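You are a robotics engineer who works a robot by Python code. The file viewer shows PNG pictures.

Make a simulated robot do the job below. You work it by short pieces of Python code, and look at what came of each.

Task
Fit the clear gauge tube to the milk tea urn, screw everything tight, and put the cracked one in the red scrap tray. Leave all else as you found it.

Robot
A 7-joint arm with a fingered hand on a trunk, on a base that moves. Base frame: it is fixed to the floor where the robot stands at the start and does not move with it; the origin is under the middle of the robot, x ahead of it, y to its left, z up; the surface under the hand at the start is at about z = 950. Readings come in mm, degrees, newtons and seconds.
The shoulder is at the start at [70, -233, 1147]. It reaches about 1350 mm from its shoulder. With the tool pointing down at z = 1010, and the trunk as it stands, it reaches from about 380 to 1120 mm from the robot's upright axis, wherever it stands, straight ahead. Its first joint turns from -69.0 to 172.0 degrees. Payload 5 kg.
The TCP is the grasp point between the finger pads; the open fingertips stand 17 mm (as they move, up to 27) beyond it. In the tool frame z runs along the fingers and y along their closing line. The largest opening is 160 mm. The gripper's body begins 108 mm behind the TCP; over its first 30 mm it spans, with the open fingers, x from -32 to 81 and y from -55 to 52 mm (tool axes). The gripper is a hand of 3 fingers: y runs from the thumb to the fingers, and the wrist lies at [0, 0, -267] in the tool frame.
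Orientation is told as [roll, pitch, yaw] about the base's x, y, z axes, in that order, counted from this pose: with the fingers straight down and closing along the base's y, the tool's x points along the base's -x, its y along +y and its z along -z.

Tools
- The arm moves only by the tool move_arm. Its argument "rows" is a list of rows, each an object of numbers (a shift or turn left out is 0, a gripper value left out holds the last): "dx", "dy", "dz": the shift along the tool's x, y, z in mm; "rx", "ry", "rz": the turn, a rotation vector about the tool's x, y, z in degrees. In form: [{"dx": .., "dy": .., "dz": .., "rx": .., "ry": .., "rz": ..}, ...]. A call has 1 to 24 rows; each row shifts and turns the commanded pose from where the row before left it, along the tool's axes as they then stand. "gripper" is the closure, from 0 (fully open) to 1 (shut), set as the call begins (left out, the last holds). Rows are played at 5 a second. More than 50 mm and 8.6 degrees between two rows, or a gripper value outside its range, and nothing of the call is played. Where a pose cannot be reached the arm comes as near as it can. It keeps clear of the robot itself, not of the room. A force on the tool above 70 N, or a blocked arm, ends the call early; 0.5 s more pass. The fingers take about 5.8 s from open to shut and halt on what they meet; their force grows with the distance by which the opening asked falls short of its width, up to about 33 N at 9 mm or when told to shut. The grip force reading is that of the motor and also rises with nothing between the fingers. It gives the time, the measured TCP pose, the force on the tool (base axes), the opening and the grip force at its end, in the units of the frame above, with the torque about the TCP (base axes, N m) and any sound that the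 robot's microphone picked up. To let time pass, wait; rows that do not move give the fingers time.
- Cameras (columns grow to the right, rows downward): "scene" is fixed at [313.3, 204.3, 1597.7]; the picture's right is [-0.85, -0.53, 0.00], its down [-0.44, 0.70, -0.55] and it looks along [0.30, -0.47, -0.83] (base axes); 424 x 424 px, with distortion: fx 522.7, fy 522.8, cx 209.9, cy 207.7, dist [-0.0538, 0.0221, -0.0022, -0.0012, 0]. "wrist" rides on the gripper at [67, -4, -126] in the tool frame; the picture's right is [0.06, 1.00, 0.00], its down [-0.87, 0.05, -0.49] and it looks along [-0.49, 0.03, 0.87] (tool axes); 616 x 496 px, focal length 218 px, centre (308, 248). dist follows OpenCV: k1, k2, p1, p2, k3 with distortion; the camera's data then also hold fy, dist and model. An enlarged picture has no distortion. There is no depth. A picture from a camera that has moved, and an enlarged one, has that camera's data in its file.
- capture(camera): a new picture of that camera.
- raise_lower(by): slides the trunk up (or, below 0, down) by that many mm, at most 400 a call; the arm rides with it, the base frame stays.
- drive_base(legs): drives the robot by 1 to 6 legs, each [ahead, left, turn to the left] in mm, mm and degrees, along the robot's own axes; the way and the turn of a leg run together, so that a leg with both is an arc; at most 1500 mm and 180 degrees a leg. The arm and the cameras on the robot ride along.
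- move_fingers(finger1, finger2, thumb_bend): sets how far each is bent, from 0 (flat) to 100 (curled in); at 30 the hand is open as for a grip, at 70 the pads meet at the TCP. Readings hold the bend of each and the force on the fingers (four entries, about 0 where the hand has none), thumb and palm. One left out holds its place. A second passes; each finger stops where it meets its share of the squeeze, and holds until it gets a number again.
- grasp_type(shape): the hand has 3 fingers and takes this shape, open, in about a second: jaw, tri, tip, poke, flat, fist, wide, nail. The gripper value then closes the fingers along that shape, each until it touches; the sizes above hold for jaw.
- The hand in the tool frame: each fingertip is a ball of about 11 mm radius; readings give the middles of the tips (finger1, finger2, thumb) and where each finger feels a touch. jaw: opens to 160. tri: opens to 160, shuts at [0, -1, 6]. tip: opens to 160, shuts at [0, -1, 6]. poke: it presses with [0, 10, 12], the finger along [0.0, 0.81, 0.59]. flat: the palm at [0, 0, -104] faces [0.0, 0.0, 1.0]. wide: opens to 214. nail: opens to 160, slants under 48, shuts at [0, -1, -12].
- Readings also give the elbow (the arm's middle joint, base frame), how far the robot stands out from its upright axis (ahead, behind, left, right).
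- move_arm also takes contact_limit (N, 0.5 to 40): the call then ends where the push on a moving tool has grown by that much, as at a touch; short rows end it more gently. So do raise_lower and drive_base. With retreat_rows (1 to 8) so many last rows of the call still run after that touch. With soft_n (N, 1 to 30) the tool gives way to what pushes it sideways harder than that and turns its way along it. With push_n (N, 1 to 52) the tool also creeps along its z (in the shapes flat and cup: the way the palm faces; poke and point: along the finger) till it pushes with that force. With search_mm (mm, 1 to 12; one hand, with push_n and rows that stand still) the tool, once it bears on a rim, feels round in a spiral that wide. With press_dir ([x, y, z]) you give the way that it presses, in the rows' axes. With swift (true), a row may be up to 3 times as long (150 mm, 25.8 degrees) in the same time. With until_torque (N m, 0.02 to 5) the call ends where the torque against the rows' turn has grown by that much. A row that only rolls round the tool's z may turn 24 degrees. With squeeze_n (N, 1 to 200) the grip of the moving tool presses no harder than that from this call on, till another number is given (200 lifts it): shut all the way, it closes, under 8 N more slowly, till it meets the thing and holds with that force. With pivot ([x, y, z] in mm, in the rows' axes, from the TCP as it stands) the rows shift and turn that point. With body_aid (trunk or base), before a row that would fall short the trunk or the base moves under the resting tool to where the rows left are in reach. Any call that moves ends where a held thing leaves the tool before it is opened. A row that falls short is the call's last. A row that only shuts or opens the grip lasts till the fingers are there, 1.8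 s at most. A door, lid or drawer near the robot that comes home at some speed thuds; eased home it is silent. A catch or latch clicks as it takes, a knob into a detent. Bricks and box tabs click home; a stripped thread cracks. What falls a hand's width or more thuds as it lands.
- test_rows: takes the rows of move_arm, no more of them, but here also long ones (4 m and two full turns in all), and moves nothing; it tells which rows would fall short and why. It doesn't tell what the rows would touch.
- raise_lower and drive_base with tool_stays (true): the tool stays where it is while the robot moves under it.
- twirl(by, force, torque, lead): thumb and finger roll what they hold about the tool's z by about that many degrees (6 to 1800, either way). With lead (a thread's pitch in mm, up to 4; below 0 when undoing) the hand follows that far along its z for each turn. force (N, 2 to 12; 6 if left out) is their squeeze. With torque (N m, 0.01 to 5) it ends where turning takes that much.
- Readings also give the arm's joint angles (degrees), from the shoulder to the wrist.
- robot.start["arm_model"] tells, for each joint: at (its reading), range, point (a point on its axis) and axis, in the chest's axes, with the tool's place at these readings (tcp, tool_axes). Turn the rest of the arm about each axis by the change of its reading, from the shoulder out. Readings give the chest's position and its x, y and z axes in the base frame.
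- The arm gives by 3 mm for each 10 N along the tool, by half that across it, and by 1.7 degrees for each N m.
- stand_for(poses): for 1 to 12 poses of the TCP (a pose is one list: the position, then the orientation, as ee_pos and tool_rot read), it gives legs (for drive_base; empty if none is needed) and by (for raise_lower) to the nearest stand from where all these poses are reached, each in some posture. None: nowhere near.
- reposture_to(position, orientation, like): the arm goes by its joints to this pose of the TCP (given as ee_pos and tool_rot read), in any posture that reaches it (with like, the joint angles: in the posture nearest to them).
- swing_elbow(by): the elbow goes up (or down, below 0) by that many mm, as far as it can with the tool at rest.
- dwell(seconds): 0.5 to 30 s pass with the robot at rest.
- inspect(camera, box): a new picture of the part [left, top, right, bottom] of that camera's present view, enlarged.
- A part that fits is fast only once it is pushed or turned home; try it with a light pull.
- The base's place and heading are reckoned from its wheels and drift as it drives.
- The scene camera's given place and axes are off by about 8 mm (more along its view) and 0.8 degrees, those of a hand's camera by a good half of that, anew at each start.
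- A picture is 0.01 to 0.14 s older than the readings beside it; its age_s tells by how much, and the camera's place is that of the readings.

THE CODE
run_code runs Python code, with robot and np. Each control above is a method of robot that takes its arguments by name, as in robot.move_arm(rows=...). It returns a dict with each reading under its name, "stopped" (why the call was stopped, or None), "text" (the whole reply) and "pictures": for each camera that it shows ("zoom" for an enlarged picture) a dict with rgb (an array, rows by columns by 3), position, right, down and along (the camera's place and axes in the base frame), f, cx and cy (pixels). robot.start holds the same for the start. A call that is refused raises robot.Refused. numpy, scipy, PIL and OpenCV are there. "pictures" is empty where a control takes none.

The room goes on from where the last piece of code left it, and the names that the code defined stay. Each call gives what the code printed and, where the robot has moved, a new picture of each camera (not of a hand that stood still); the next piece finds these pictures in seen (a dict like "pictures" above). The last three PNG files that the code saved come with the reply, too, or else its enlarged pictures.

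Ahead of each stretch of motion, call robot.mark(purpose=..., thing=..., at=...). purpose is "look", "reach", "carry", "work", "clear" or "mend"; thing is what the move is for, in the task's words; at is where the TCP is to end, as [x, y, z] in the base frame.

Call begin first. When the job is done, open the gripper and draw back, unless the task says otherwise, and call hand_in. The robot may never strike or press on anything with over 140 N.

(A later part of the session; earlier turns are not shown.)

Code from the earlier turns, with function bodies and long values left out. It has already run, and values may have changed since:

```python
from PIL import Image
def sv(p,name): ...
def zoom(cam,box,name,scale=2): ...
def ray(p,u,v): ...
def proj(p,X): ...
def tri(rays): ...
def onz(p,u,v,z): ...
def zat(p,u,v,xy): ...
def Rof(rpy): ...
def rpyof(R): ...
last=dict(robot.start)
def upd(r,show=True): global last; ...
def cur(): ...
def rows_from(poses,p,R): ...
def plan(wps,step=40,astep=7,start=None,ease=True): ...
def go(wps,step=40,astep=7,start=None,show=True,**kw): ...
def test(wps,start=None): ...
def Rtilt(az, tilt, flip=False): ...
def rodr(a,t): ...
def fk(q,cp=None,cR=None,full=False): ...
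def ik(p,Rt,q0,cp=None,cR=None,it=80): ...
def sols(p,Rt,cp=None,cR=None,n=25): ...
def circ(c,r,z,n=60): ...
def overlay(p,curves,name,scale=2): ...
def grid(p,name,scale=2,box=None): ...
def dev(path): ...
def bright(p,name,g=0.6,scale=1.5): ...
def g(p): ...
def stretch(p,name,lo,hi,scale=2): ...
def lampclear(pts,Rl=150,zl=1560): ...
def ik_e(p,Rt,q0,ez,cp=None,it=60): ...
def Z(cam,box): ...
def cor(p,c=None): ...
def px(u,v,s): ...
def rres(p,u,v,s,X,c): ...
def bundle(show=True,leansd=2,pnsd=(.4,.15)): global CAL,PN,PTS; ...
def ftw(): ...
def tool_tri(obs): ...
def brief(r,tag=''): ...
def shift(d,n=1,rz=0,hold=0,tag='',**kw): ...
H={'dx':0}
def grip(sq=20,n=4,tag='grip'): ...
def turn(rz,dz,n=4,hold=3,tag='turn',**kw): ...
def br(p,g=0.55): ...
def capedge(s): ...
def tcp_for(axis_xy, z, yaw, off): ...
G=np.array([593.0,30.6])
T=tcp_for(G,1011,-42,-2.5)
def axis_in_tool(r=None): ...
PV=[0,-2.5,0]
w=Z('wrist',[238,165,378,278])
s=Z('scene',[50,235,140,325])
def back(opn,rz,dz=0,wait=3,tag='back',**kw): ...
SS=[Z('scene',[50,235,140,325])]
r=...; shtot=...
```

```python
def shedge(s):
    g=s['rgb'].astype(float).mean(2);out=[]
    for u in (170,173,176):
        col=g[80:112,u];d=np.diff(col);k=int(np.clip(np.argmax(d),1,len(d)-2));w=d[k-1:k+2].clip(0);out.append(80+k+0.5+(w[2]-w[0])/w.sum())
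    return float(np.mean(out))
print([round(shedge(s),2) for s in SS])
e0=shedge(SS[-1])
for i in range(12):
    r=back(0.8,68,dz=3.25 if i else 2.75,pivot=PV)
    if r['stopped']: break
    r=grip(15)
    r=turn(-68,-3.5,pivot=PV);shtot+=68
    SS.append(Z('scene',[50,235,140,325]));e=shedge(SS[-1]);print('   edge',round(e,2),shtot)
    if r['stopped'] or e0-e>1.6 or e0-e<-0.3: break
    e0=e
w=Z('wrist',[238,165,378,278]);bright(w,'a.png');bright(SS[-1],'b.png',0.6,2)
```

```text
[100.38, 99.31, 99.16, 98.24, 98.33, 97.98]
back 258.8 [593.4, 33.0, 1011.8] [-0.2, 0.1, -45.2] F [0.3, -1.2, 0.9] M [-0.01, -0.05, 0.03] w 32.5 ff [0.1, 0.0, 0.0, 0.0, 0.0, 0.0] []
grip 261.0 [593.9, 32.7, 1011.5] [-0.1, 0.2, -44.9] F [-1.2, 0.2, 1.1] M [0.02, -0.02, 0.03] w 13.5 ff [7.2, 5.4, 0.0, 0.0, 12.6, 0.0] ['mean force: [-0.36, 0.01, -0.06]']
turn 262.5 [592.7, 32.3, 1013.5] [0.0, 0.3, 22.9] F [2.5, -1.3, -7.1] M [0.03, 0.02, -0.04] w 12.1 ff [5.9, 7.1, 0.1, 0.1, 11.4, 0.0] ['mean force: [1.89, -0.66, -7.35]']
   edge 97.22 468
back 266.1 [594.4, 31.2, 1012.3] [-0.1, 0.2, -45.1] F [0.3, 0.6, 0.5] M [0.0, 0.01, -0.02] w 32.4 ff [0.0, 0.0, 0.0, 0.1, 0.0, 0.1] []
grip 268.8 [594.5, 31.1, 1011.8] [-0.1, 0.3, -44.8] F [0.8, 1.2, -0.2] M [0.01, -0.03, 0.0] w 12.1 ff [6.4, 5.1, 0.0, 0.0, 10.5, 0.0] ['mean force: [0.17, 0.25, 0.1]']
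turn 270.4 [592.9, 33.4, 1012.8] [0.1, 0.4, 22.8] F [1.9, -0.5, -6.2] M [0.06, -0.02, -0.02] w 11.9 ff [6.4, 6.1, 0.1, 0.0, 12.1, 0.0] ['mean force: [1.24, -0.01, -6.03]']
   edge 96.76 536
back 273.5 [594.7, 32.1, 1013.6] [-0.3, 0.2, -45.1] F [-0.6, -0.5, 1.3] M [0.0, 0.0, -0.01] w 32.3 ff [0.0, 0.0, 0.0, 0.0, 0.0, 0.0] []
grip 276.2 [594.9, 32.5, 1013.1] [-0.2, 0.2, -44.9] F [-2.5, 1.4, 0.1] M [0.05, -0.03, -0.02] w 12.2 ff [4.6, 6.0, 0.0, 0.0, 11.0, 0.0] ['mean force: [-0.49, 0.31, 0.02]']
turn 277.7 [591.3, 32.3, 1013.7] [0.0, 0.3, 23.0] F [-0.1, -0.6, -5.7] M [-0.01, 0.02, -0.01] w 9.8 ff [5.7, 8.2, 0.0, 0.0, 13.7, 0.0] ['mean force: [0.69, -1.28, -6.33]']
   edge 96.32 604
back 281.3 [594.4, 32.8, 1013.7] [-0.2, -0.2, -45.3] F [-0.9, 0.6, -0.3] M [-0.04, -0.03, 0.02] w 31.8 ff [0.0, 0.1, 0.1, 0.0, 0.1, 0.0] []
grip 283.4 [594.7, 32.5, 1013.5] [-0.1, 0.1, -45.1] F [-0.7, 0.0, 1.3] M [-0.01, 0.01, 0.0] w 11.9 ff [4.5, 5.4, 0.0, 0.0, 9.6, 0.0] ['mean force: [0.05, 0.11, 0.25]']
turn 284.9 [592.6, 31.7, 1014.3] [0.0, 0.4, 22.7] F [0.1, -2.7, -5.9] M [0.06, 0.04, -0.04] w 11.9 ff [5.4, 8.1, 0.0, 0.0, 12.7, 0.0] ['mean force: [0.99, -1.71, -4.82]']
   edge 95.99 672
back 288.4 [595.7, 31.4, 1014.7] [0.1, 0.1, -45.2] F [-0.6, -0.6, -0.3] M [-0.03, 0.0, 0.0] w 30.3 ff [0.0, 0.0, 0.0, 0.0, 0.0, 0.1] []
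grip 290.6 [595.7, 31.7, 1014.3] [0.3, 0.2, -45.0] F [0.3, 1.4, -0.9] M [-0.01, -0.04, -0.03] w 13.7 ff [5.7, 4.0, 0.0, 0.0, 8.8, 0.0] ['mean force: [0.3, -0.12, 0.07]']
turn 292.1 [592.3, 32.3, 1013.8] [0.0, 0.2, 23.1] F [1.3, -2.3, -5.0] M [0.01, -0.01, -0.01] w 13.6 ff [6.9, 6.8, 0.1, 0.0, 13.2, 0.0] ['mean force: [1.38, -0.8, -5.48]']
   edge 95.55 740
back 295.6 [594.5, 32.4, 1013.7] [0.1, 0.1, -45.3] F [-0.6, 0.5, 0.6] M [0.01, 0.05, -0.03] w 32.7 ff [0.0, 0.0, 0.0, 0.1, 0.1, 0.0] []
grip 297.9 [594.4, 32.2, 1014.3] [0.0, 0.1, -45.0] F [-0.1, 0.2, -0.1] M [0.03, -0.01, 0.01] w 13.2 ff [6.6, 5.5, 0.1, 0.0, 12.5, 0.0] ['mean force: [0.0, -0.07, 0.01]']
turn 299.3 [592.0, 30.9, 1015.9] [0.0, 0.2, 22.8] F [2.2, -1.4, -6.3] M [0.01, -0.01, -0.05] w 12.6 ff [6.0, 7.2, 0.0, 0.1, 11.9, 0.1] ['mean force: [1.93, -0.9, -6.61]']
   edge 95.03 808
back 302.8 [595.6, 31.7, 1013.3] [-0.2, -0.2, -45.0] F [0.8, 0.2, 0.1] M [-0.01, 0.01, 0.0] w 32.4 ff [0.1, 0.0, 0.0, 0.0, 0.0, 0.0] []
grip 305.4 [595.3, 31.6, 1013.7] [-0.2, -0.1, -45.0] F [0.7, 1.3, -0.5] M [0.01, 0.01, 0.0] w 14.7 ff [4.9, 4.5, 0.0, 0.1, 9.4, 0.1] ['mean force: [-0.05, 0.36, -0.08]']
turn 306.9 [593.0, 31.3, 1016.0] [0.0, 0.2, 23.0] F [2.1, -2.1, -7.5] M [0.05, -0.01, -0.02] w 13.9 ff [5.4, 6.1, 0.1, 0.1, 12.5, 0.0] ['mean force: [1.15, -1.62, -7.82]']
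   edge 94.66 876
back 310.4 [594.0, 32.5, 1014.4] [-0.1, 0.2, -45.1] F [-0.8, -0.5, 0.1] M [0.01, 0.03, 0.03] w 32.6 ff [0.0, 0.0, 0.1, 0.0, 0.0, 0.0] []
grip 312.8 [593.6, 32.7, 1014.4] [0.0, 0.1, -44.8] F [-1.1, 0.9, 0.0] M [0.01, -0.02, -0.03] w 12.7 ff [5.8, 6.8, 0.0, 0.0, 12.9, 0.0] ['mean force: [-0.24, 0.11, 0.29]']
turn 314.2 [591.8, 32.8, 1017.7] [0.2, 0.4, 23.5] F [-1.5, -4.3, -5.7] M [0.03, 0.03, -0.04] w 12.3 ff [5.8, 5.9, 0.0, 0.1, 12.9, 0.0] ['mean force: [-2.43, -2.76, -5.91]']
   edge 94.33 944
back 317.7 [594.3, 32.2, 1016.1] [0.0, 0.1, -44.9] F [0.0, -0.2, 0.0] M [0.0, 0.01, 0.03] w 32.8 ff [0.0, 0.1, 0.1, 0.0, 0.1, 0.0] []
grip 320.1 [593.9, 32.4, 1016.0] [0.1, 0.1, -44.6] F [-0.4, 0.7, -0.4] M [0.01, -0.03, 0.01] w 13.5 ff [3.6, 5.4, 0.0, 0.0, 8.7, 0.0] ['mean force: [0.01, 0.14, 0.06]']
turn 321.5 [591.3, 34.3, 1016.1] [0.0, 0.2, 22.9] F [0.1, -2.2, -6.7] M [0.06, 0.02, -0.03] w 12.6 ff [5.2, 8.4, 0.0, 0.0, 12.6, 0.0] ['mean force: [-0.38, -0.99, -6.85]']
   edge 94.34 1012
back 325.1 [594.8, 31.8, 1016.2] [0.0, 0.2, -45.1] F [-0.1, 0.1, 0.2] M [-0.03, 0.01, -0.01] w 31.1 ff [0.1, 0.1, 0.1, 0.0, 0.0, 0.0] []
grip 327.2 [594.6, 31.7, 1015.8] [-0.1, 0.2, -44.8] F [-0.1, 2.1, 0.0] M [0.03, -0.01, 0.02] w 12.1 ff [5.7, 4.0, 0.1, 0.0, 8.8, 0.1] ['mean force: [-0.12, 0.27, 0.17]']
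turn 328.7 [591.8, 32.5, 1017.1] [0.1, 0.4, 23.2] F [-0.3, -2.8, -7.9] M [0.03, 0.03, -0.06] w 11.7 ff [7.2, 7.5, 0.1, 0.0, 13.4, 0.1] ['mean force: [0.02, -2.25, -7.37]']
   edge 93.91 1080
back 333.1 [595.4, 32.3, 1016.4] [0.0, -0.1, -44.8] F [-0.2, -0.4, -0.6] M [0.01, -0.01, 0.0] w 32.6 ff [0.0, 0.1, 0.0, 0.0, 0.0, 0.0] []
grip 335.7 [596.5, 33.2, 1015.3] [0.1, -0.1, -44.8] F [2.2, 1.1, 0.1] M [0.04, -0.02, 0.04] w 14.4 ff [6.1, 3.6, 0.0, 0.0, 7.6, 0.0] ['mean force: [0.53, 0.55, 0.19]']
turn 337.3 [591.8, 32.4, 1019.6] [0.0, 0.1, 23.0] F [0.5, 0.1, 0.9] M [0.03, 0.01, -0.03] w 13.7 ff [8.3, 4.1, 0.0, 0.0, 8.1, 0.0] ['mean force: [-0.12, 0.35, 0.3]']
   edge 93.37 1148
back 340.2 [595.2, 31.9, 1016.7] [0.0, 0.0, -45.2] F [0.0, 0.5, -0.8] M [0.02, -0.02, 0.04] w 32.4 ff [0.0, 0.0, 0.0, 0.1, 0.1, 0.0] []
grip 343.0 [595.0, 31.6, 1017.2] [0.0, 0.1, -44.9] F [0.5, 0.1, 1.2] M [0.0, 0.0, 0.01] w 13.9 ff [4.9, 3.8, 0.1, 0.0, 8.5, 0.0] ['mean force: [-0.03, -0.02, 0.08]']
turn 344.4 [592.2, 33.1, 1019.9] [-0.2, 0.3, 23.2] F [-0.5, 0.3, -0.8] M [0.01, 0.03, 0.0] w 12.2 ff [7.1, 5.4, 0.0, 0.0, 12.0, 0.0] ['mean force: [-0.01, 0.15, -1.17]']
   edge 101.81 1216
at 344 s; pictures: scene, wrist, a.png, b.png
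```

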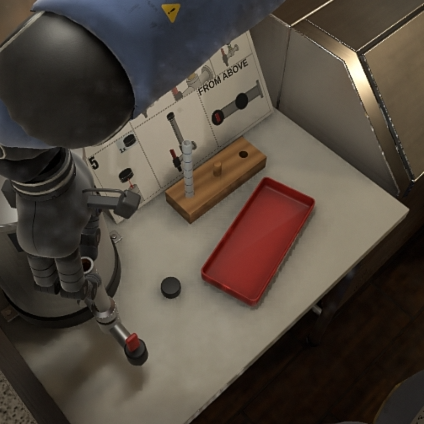

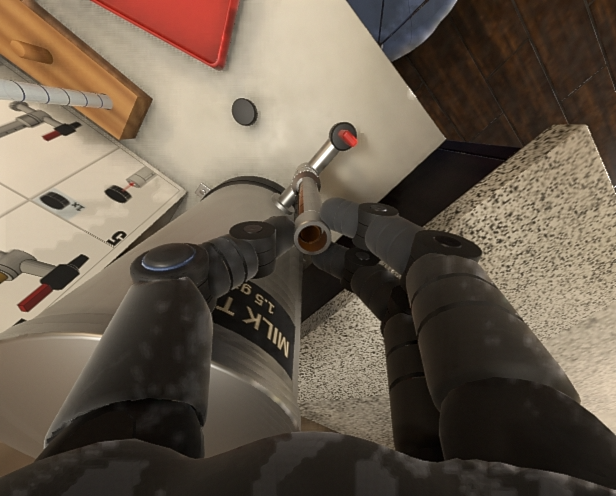

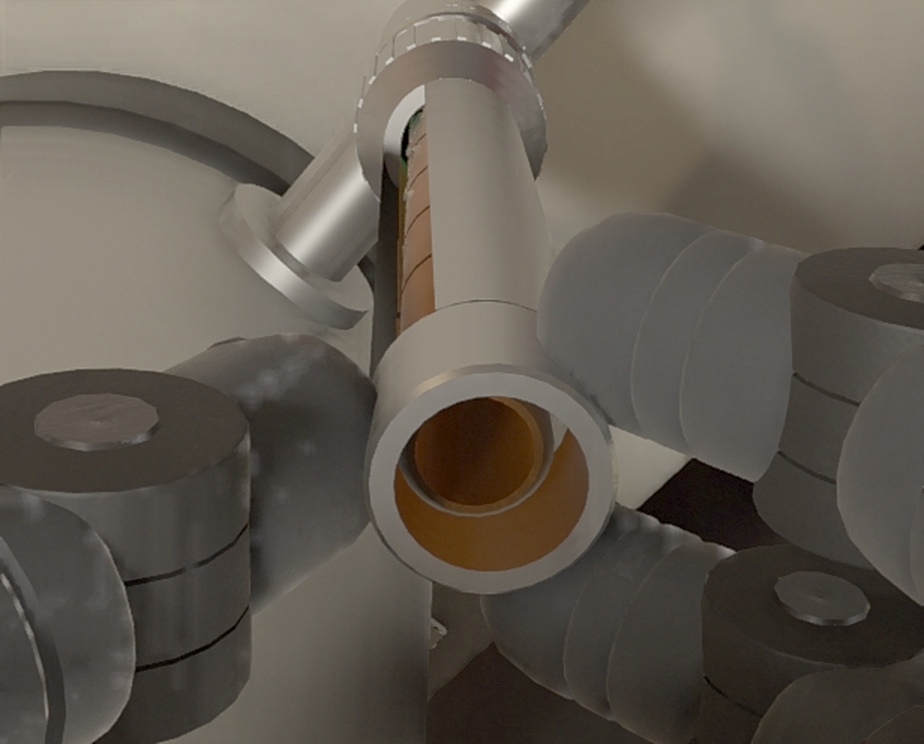

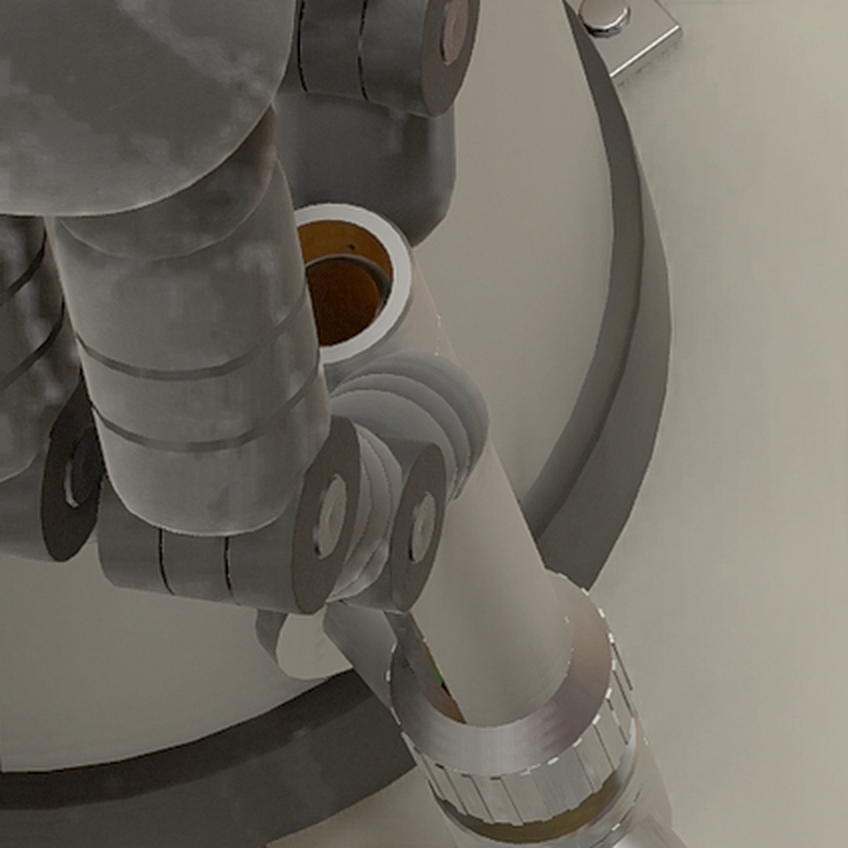

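```python
c,rad=axis_in_tool();p,R=cur();ax=p+R@np.r_[c,0];print(last['fingertips'],c,rad,ax)
robot.mark(purpose='carry',thing='gauge shield',at=[615,-319,960])
r=shift(np.r_[G-ax[:2],5],n=2,contact_limit=4,squeeze_n=20,gripper=1,tag='centre')
r=shift([0,0,40],n=8,contact_limit=3,tag='lift')
s=Z('scene',[55,245,150,340]);bright(s,'b.png',0.6,2);w=Z('wrist',[248,150,378,265]);bright(w,'a.png');print(axis_in_tool(),r['elbow'])
```

```text
[[13.4, 17.8, 5.8], [-14.6, 13.9, 6.1], [0.0, -17.6, 5.0]] [1.3 2.1] 19.7838438146269 [ 590.2   34.6 1019.9]
centre 345.1 [593.7, 28.9, 1024.3] [-0.2, 0.1, 23.0] F [-0.8, -0.4, -1.4] M [0.08, 0.01, -0.02] w 12.2 ff [10.9, 8.2, 0.0, 0.1, 17.6, 0.1] []
lift 347.2 [594.7, 30.5, 1065.4] [-0.2, 0.1, 23.0] F [-0.3, 0.3, -1.4] M [0.02, 0.05, 0.02] w 12.2 ff [10.9, 8.1, 0.0, 0.0, 17.7, 0.0] []
(array([0.9, 1.5]), np.float64(19.83906861900497)) [357.4, -354.3, 1471.6]
at 347 s; pictures: scene, wrist, b.png, a.png
```

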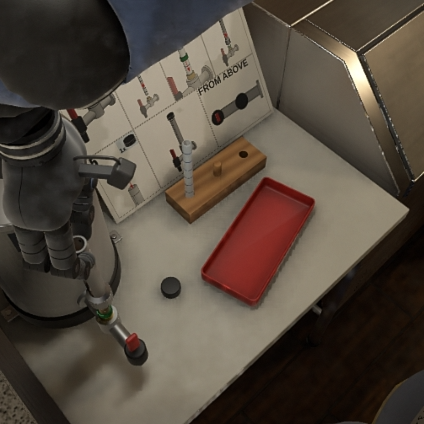

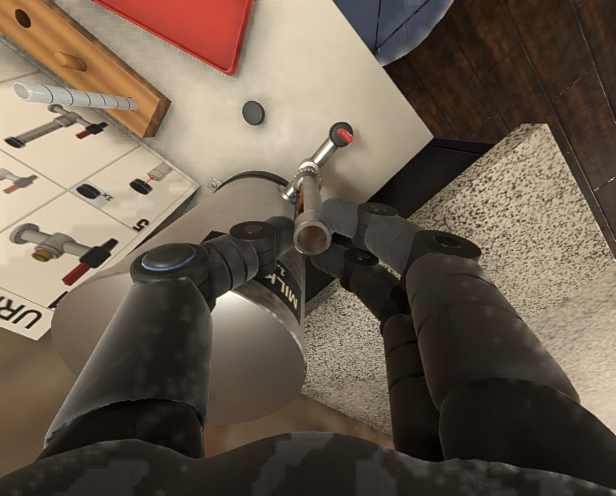

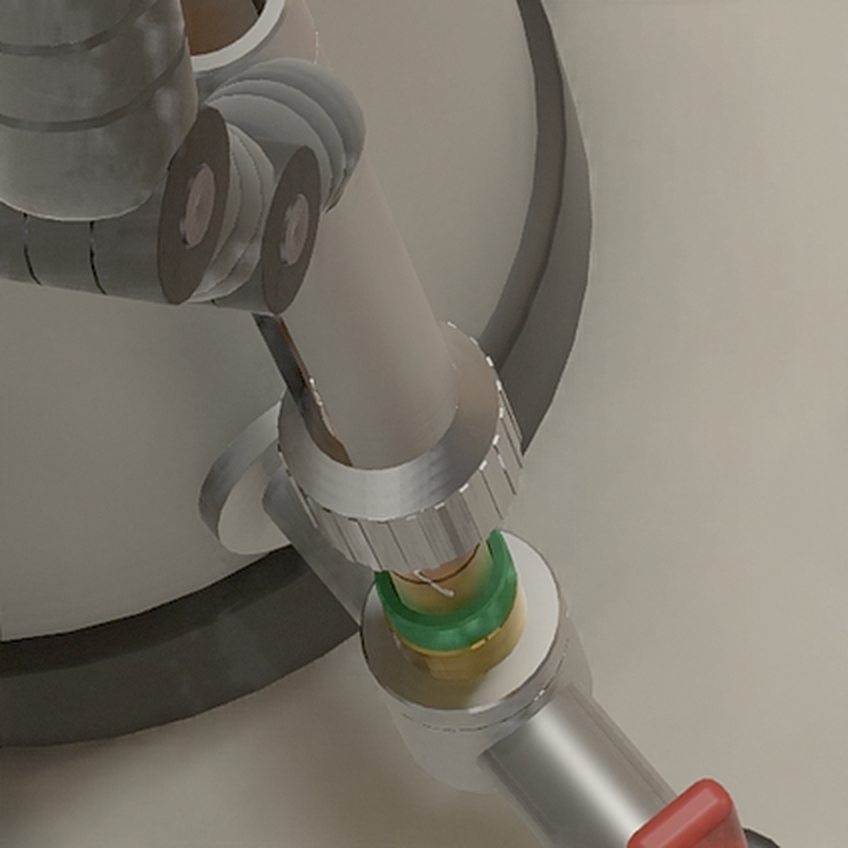

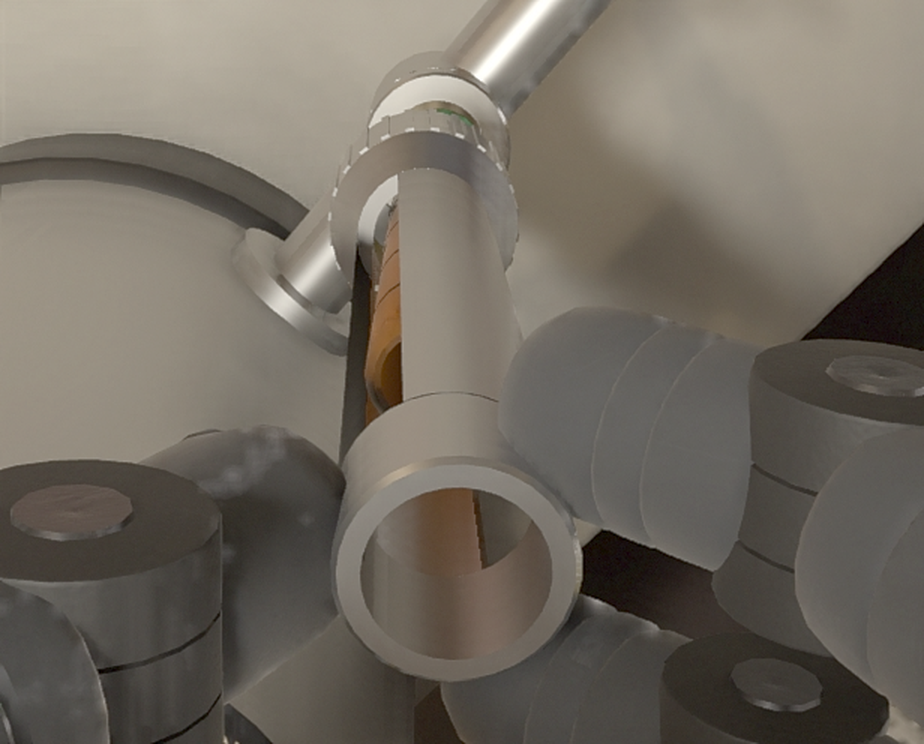

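```python
SHP=(cur(),w,s)
r=shift([-1,-1,122],n=20,contact_limit=4,tag='lift');print(r['elbow'],r['joint angles'],fk(r['joint angles'],None,None,True)[2][3:6])
s=Z('scene',[40,215,180,355]);bright(s,'b.png',0.6,2);w=Z('wrist',[248,120,378,265]);bright(w,'a.png');print(axis_in_tool())
```

```text
lift 352.5 [593.4, 26.9, 1187.0] [-0.2, 0.1, 23.0] F [-0.2, 0.6, -0.9] M [0.01, -0.01, 0.04] w 12.2 ff [11.4, 7.5, 0.0, 0.0, 17.9, 0.0] []
[288.5, -312.5, 1517.4] [159.1, 11.5, -120.1, 97.4, -71.9, 64.7, 54.5] [[ 286.7 -304.6 1521.5]
 [ 506.1   59.5 1496.4]
 [ 589.3   40.7 1456.5]]
(array([0.9, 1.5]), np.float64(19.83906861900497))
at 353 s; pictures: scene, wrist, b.png, a.png
```

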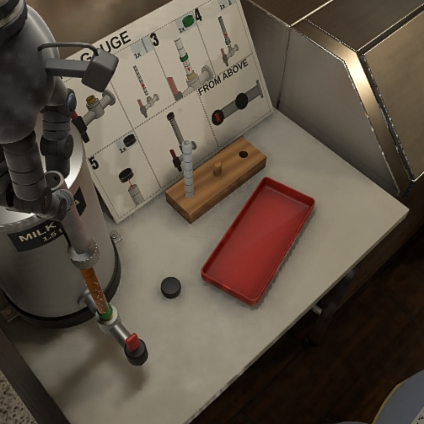

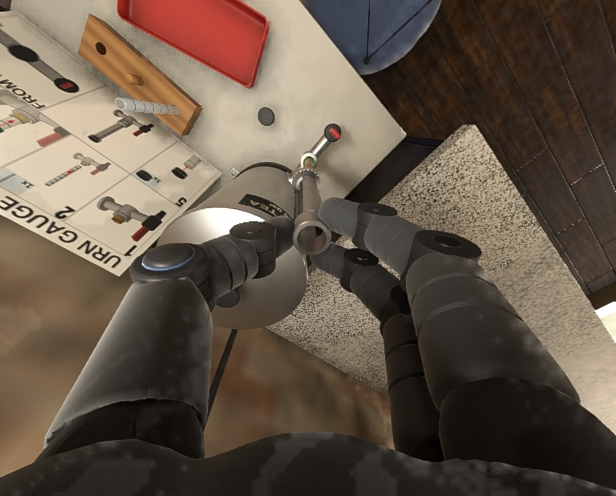

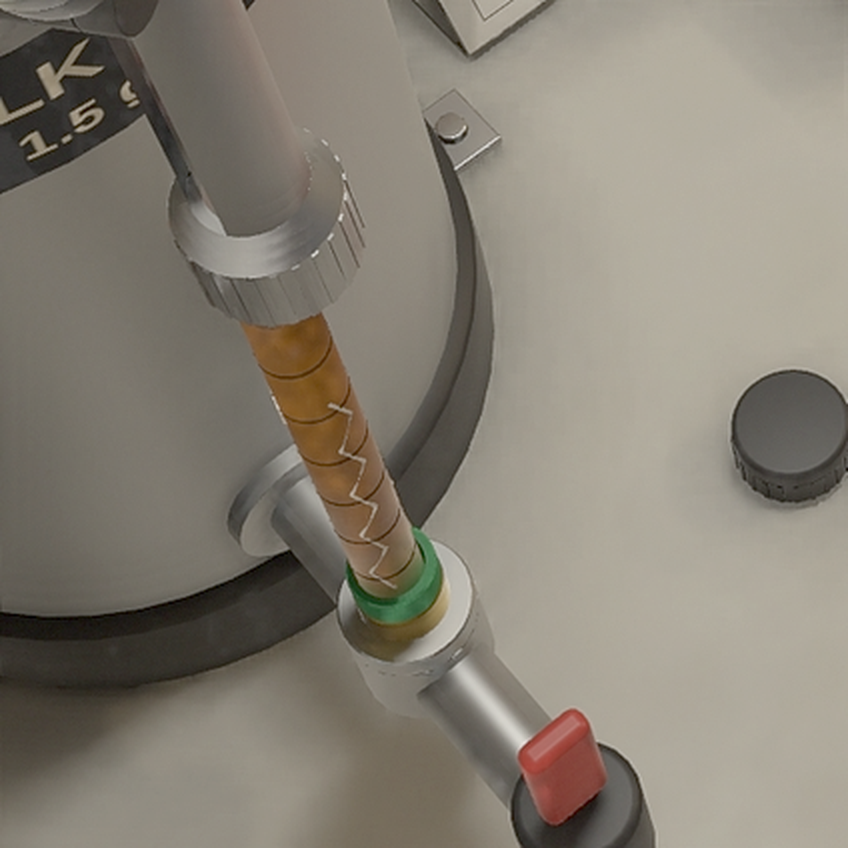

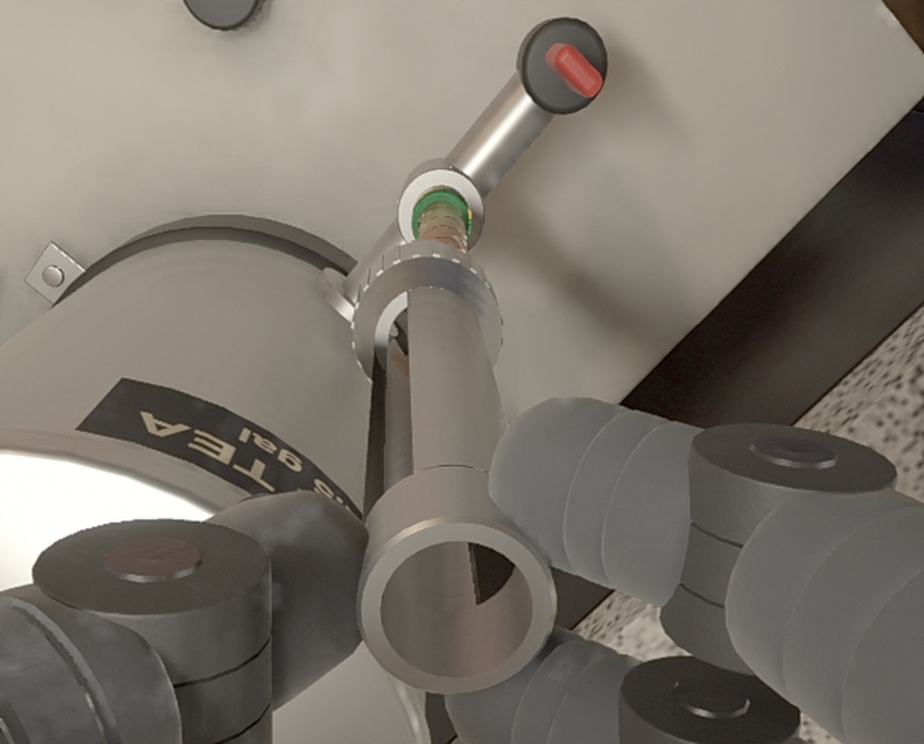

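```python
sA=s
print('cone base',zat(cor(s),*px(259,203,2),G),'nut bottom',zat(cor(s),*px(279,251,2),G))
print('ring top',zat(cor(SHP[2]),*px(446,566,2),G),'body top',zat(cor(SHP[2]),*px(462,617,2),G))
nb=zat(cor(s),*px(279,251,2),G)[2];assert nb>1017
r=go([((562,-8,1189),None)],step=8,contact_limit=2.5,show=False);brief(r)
assert not r['stopped']
r=go([((560,-15,1110),None),((555,-70,1035),None),((560,-150,1020),None)],step=22,show=False);brief(r);print(r['elbow'])
sB=Z('scene',[60,245,150,335]);bright(sB,'b.png',0.6,2);sC=Z('scene',[130,130,270,270]);bright(sC,'c.png',0.6,2);wB=Z('wrist',[248,150,378,265]);bright(wB,'a.png')
```

```text
cone base [ 590.7   26.8 1051.6] nut bottom [ 590.6   26.7 1031.8]
ring top [592.   29.  873.8] body top [592.5  29.7 852.7]
 355.0 [563.0, -6.0, 1189.0] [-0.2, 0.1, 23.0] F [-0.1, -1.3, -0.5] M [0.02, 0.0, 0.0] w 12.2 ff [11.4, 7.6, 0.0, 0.1, 18.0, 0.1] []
 358.1 [559.6, -150.9, 1020.1] [-0.1, 0.1, 23.0] F [-0.2, -0.4, 0.2] M [-0.06, 0.04, 0.02] w 12.2 ff [11.8, 7.3, 0.1, 0.0, 17.9, 0.0] []
[301.6, -512.6, 1437.5]
at 358 s; pictures: scene, wrist, b.png, c.png, a.png
```

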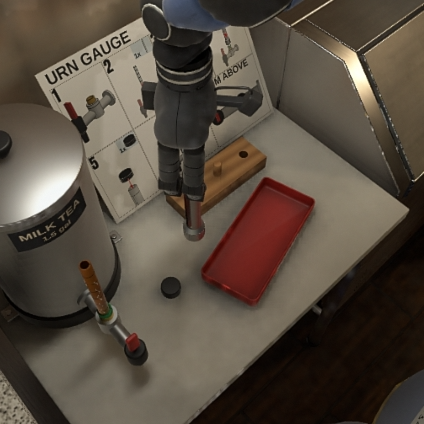

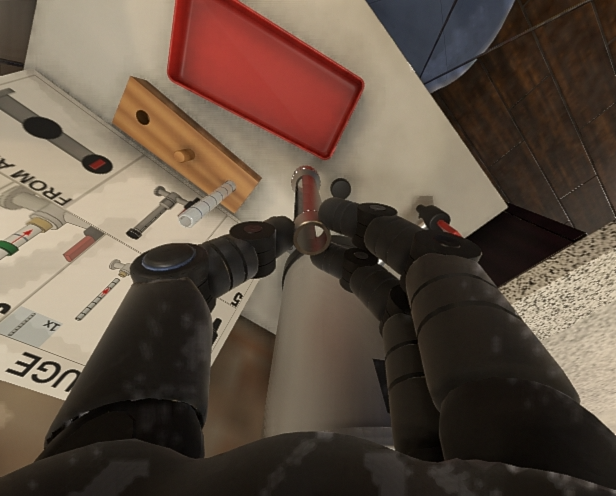

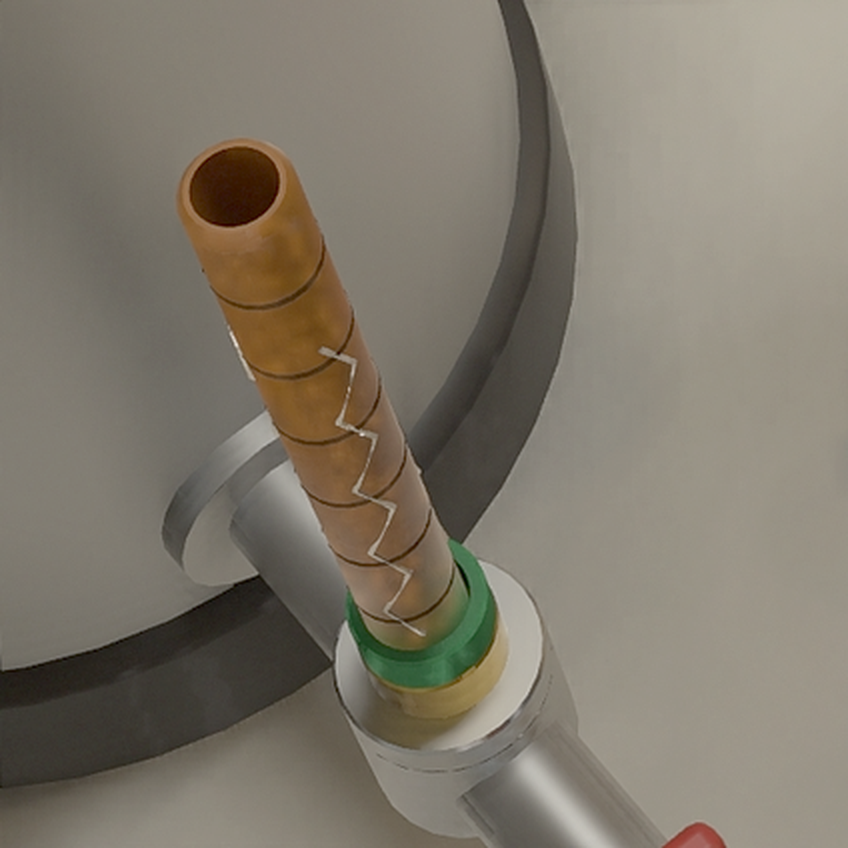

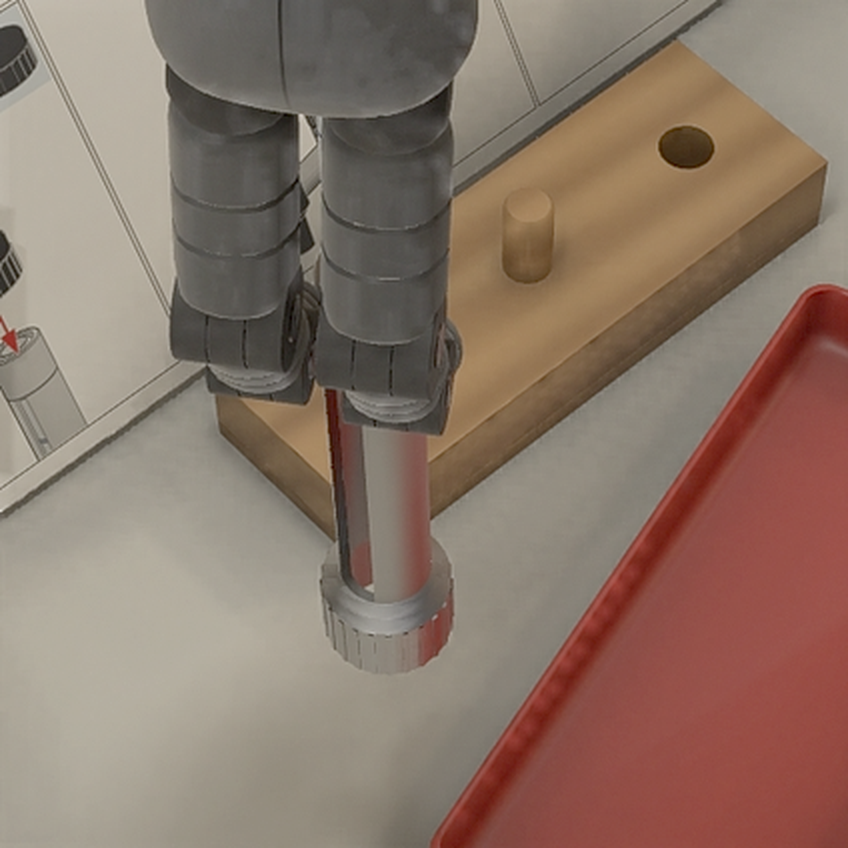

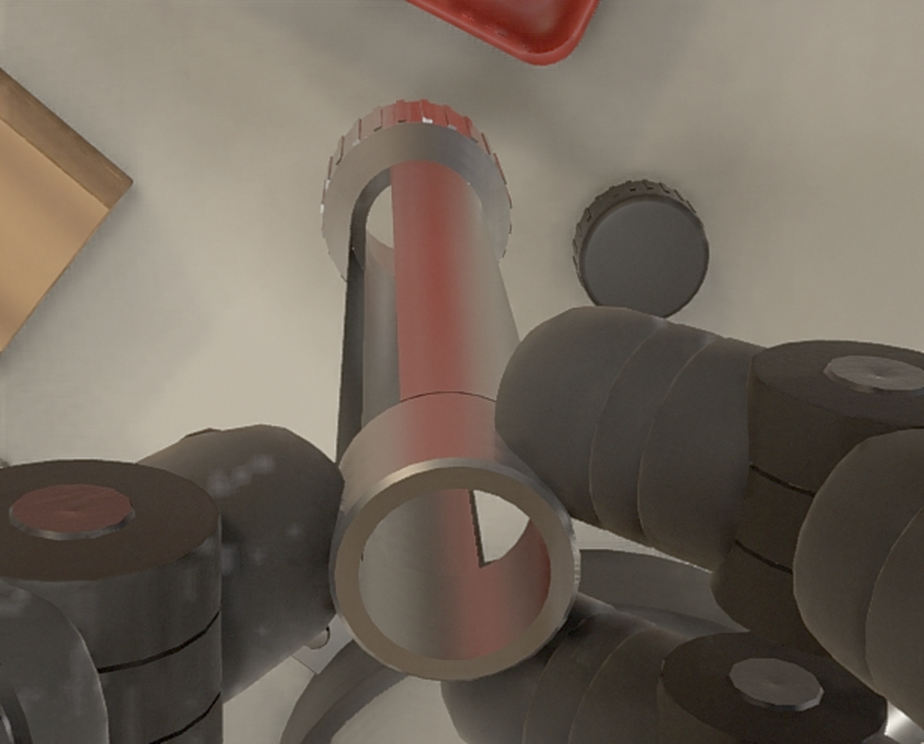

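```python
nut,e=tool_tri([(wB,417,207,1.5),(sC,387,587,2),(sA,259,203,2)]);print(nut,e)
def tool_on_z(p,u,v,s,z):
    o,d=ray(cor(p),*px(u,v,s));P,R=p['P'];o=R.T@(o-P);d=R.T@d;return o+d*(z-o[2])/d[2]
print('top',tool_on_z(wB,455,572,1.5,nut[2]+20-164),'nut',tool_on_z(wB,417,207,1.5,nut[2]))
PEG=PTS['peg'];Rn=Rof([0,0,23]);nb=np.r_[nut[:2],nut[2]+20]
T=np.r_[PEG[:2],PEG[2]+12]-Rn@nb;print(T)
_=test([((560,-290,1010),Rn),(T,Rn),(T-[0,0,42],Rn)])
r=go([((562,-285,1012),Rn),((*T[:2],T[2]+8),Rn),(T,Rn)],step=22,show=False);brief(r);print(r['elbow'])
s=Z('scene',[175,115,255,195]);w=Z('wrist',[258,135,361,218])
p,R=cur();N=p+R@nb
cs=[circ(PEG,17.8,N[2]+20),circ(PEG,17.8,N[2]),circ(PEG,7.5,795)]
overlay(br(cor(s)),cs,'b.png',2);overlay(br(cor(w)),cs,'a.png',1.5)
```

```text
[  2.   -3.  142.9] [1.7899754812787076, 0.7098602423525282, 2.471710416766779]
top [ 2.2  1.7 -1.1] nut [  3.7  -3.8 142.9]
[ 615.6 -315.6  999.6]
every row is in reach
fingertips at the last pose, as now bent (base frame): [[595.0, -306.0, 951.0], [624.0, -297.0, 951.0], [622.0, -332.0, 952.0]]
 360.8 [615.2, -314.3, 1000.2] [-0.1, 0.2, 23.0] F [-1.0, -0.2, -1.2] M [-0.03, 0.0, 0.04] w 12.2 ff [11.7, 7.4, 0.0, 0.1, 18.0, 0.0] []
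[269.2, -585.1, 1399.5]
at 361 s; pictures: scene, wrist, b.png, a.png
```

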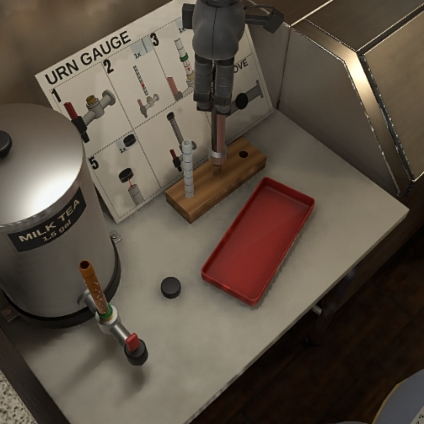

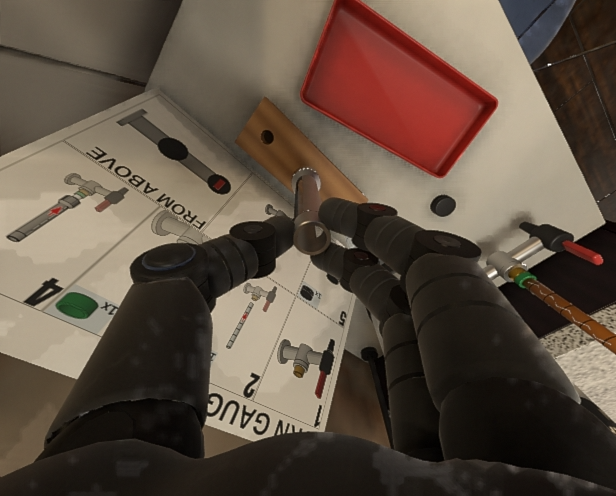

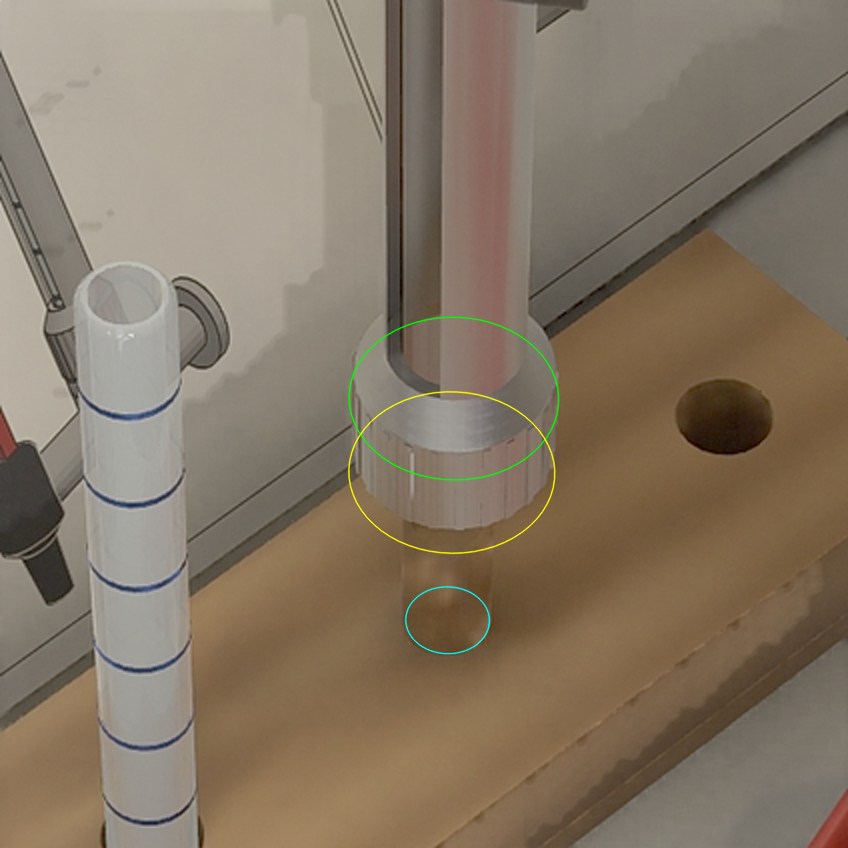

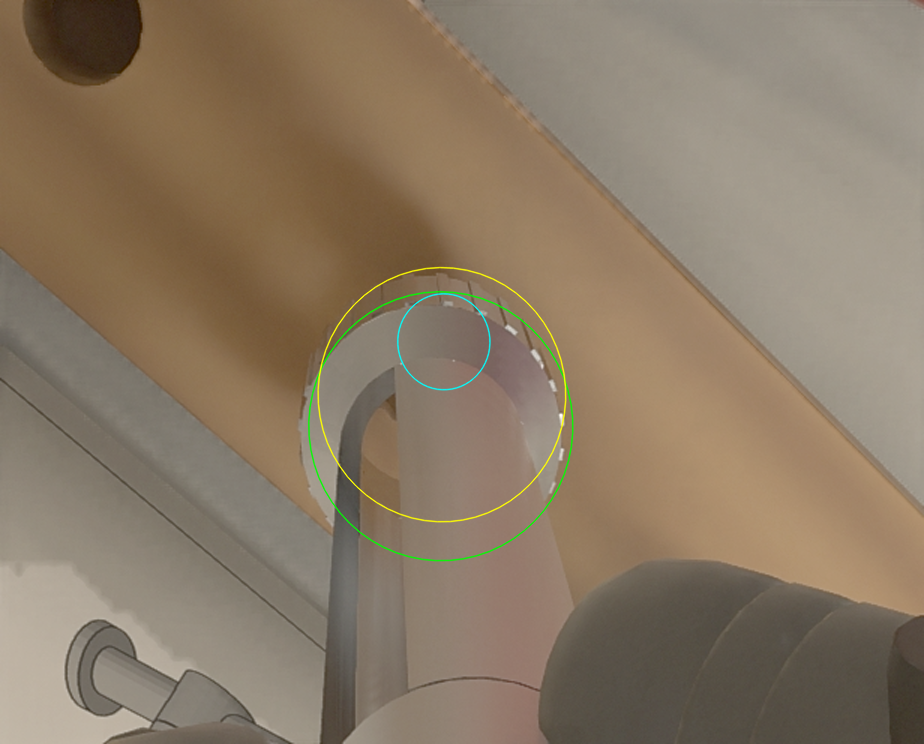

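```python
N,e=tri([ray(cor(s),*px(456,370,2)),ray(cor(w),*px(431,433,1.5))]);print(N,e,PEG)
p,R=cur();nut=R.T@(N-p);print(nut)
d=np.r_[PEG[:2]-N[:2],0]
r=shift(d+[0,0,-10],n=2,contact_limit=3)
r=shift([0,0,795-(N[2]-20-10)-3],n=12,contact_limit=3)
s=Z('scene',[175,115,255,195]);w=Z('wrist',[258,135,361,218])
cs=[circ(PEG,17.5,815),circ(PEG,17.5,795)]
overlay(br(cor(s)),cs,'b.png',2);overlay(br(cor(w)),cs,'a.png',1.5)
```

```text
[ 615.  -320.6  862.9] [0.3432584720104806, 0.34325847201054827] [ 614.9 -319.2  824.7]
[  2.2  -5.5 137.3]
 361.5 [615.7, -312.6, 989.1] [-0.2, 0.2, 23.0] F [-0.2, -0.1, -1.2] M [0.0, 0.02, -0.03] w 12.2 ff [11.7, 7.3, 0.0, 0.0, 17.9, 0.0] []
 364.5 [616.1, -314.0, 953.4] [-0.1, 0.1, 23.0] F [0.7, -0.8, -0.2] M [-0.06, -0.05, -0.02] w 11.3 ff [11.5, 6.9, 0.1, 0.0, 18.0, 0.0] ["stopped in row 12: the force on the tool changed by as much as was asked; the commanded pose now lies on the row's line, as far along as the tool got"]
at 365 s; pictures: scene, wrist, b.png, a.png
```

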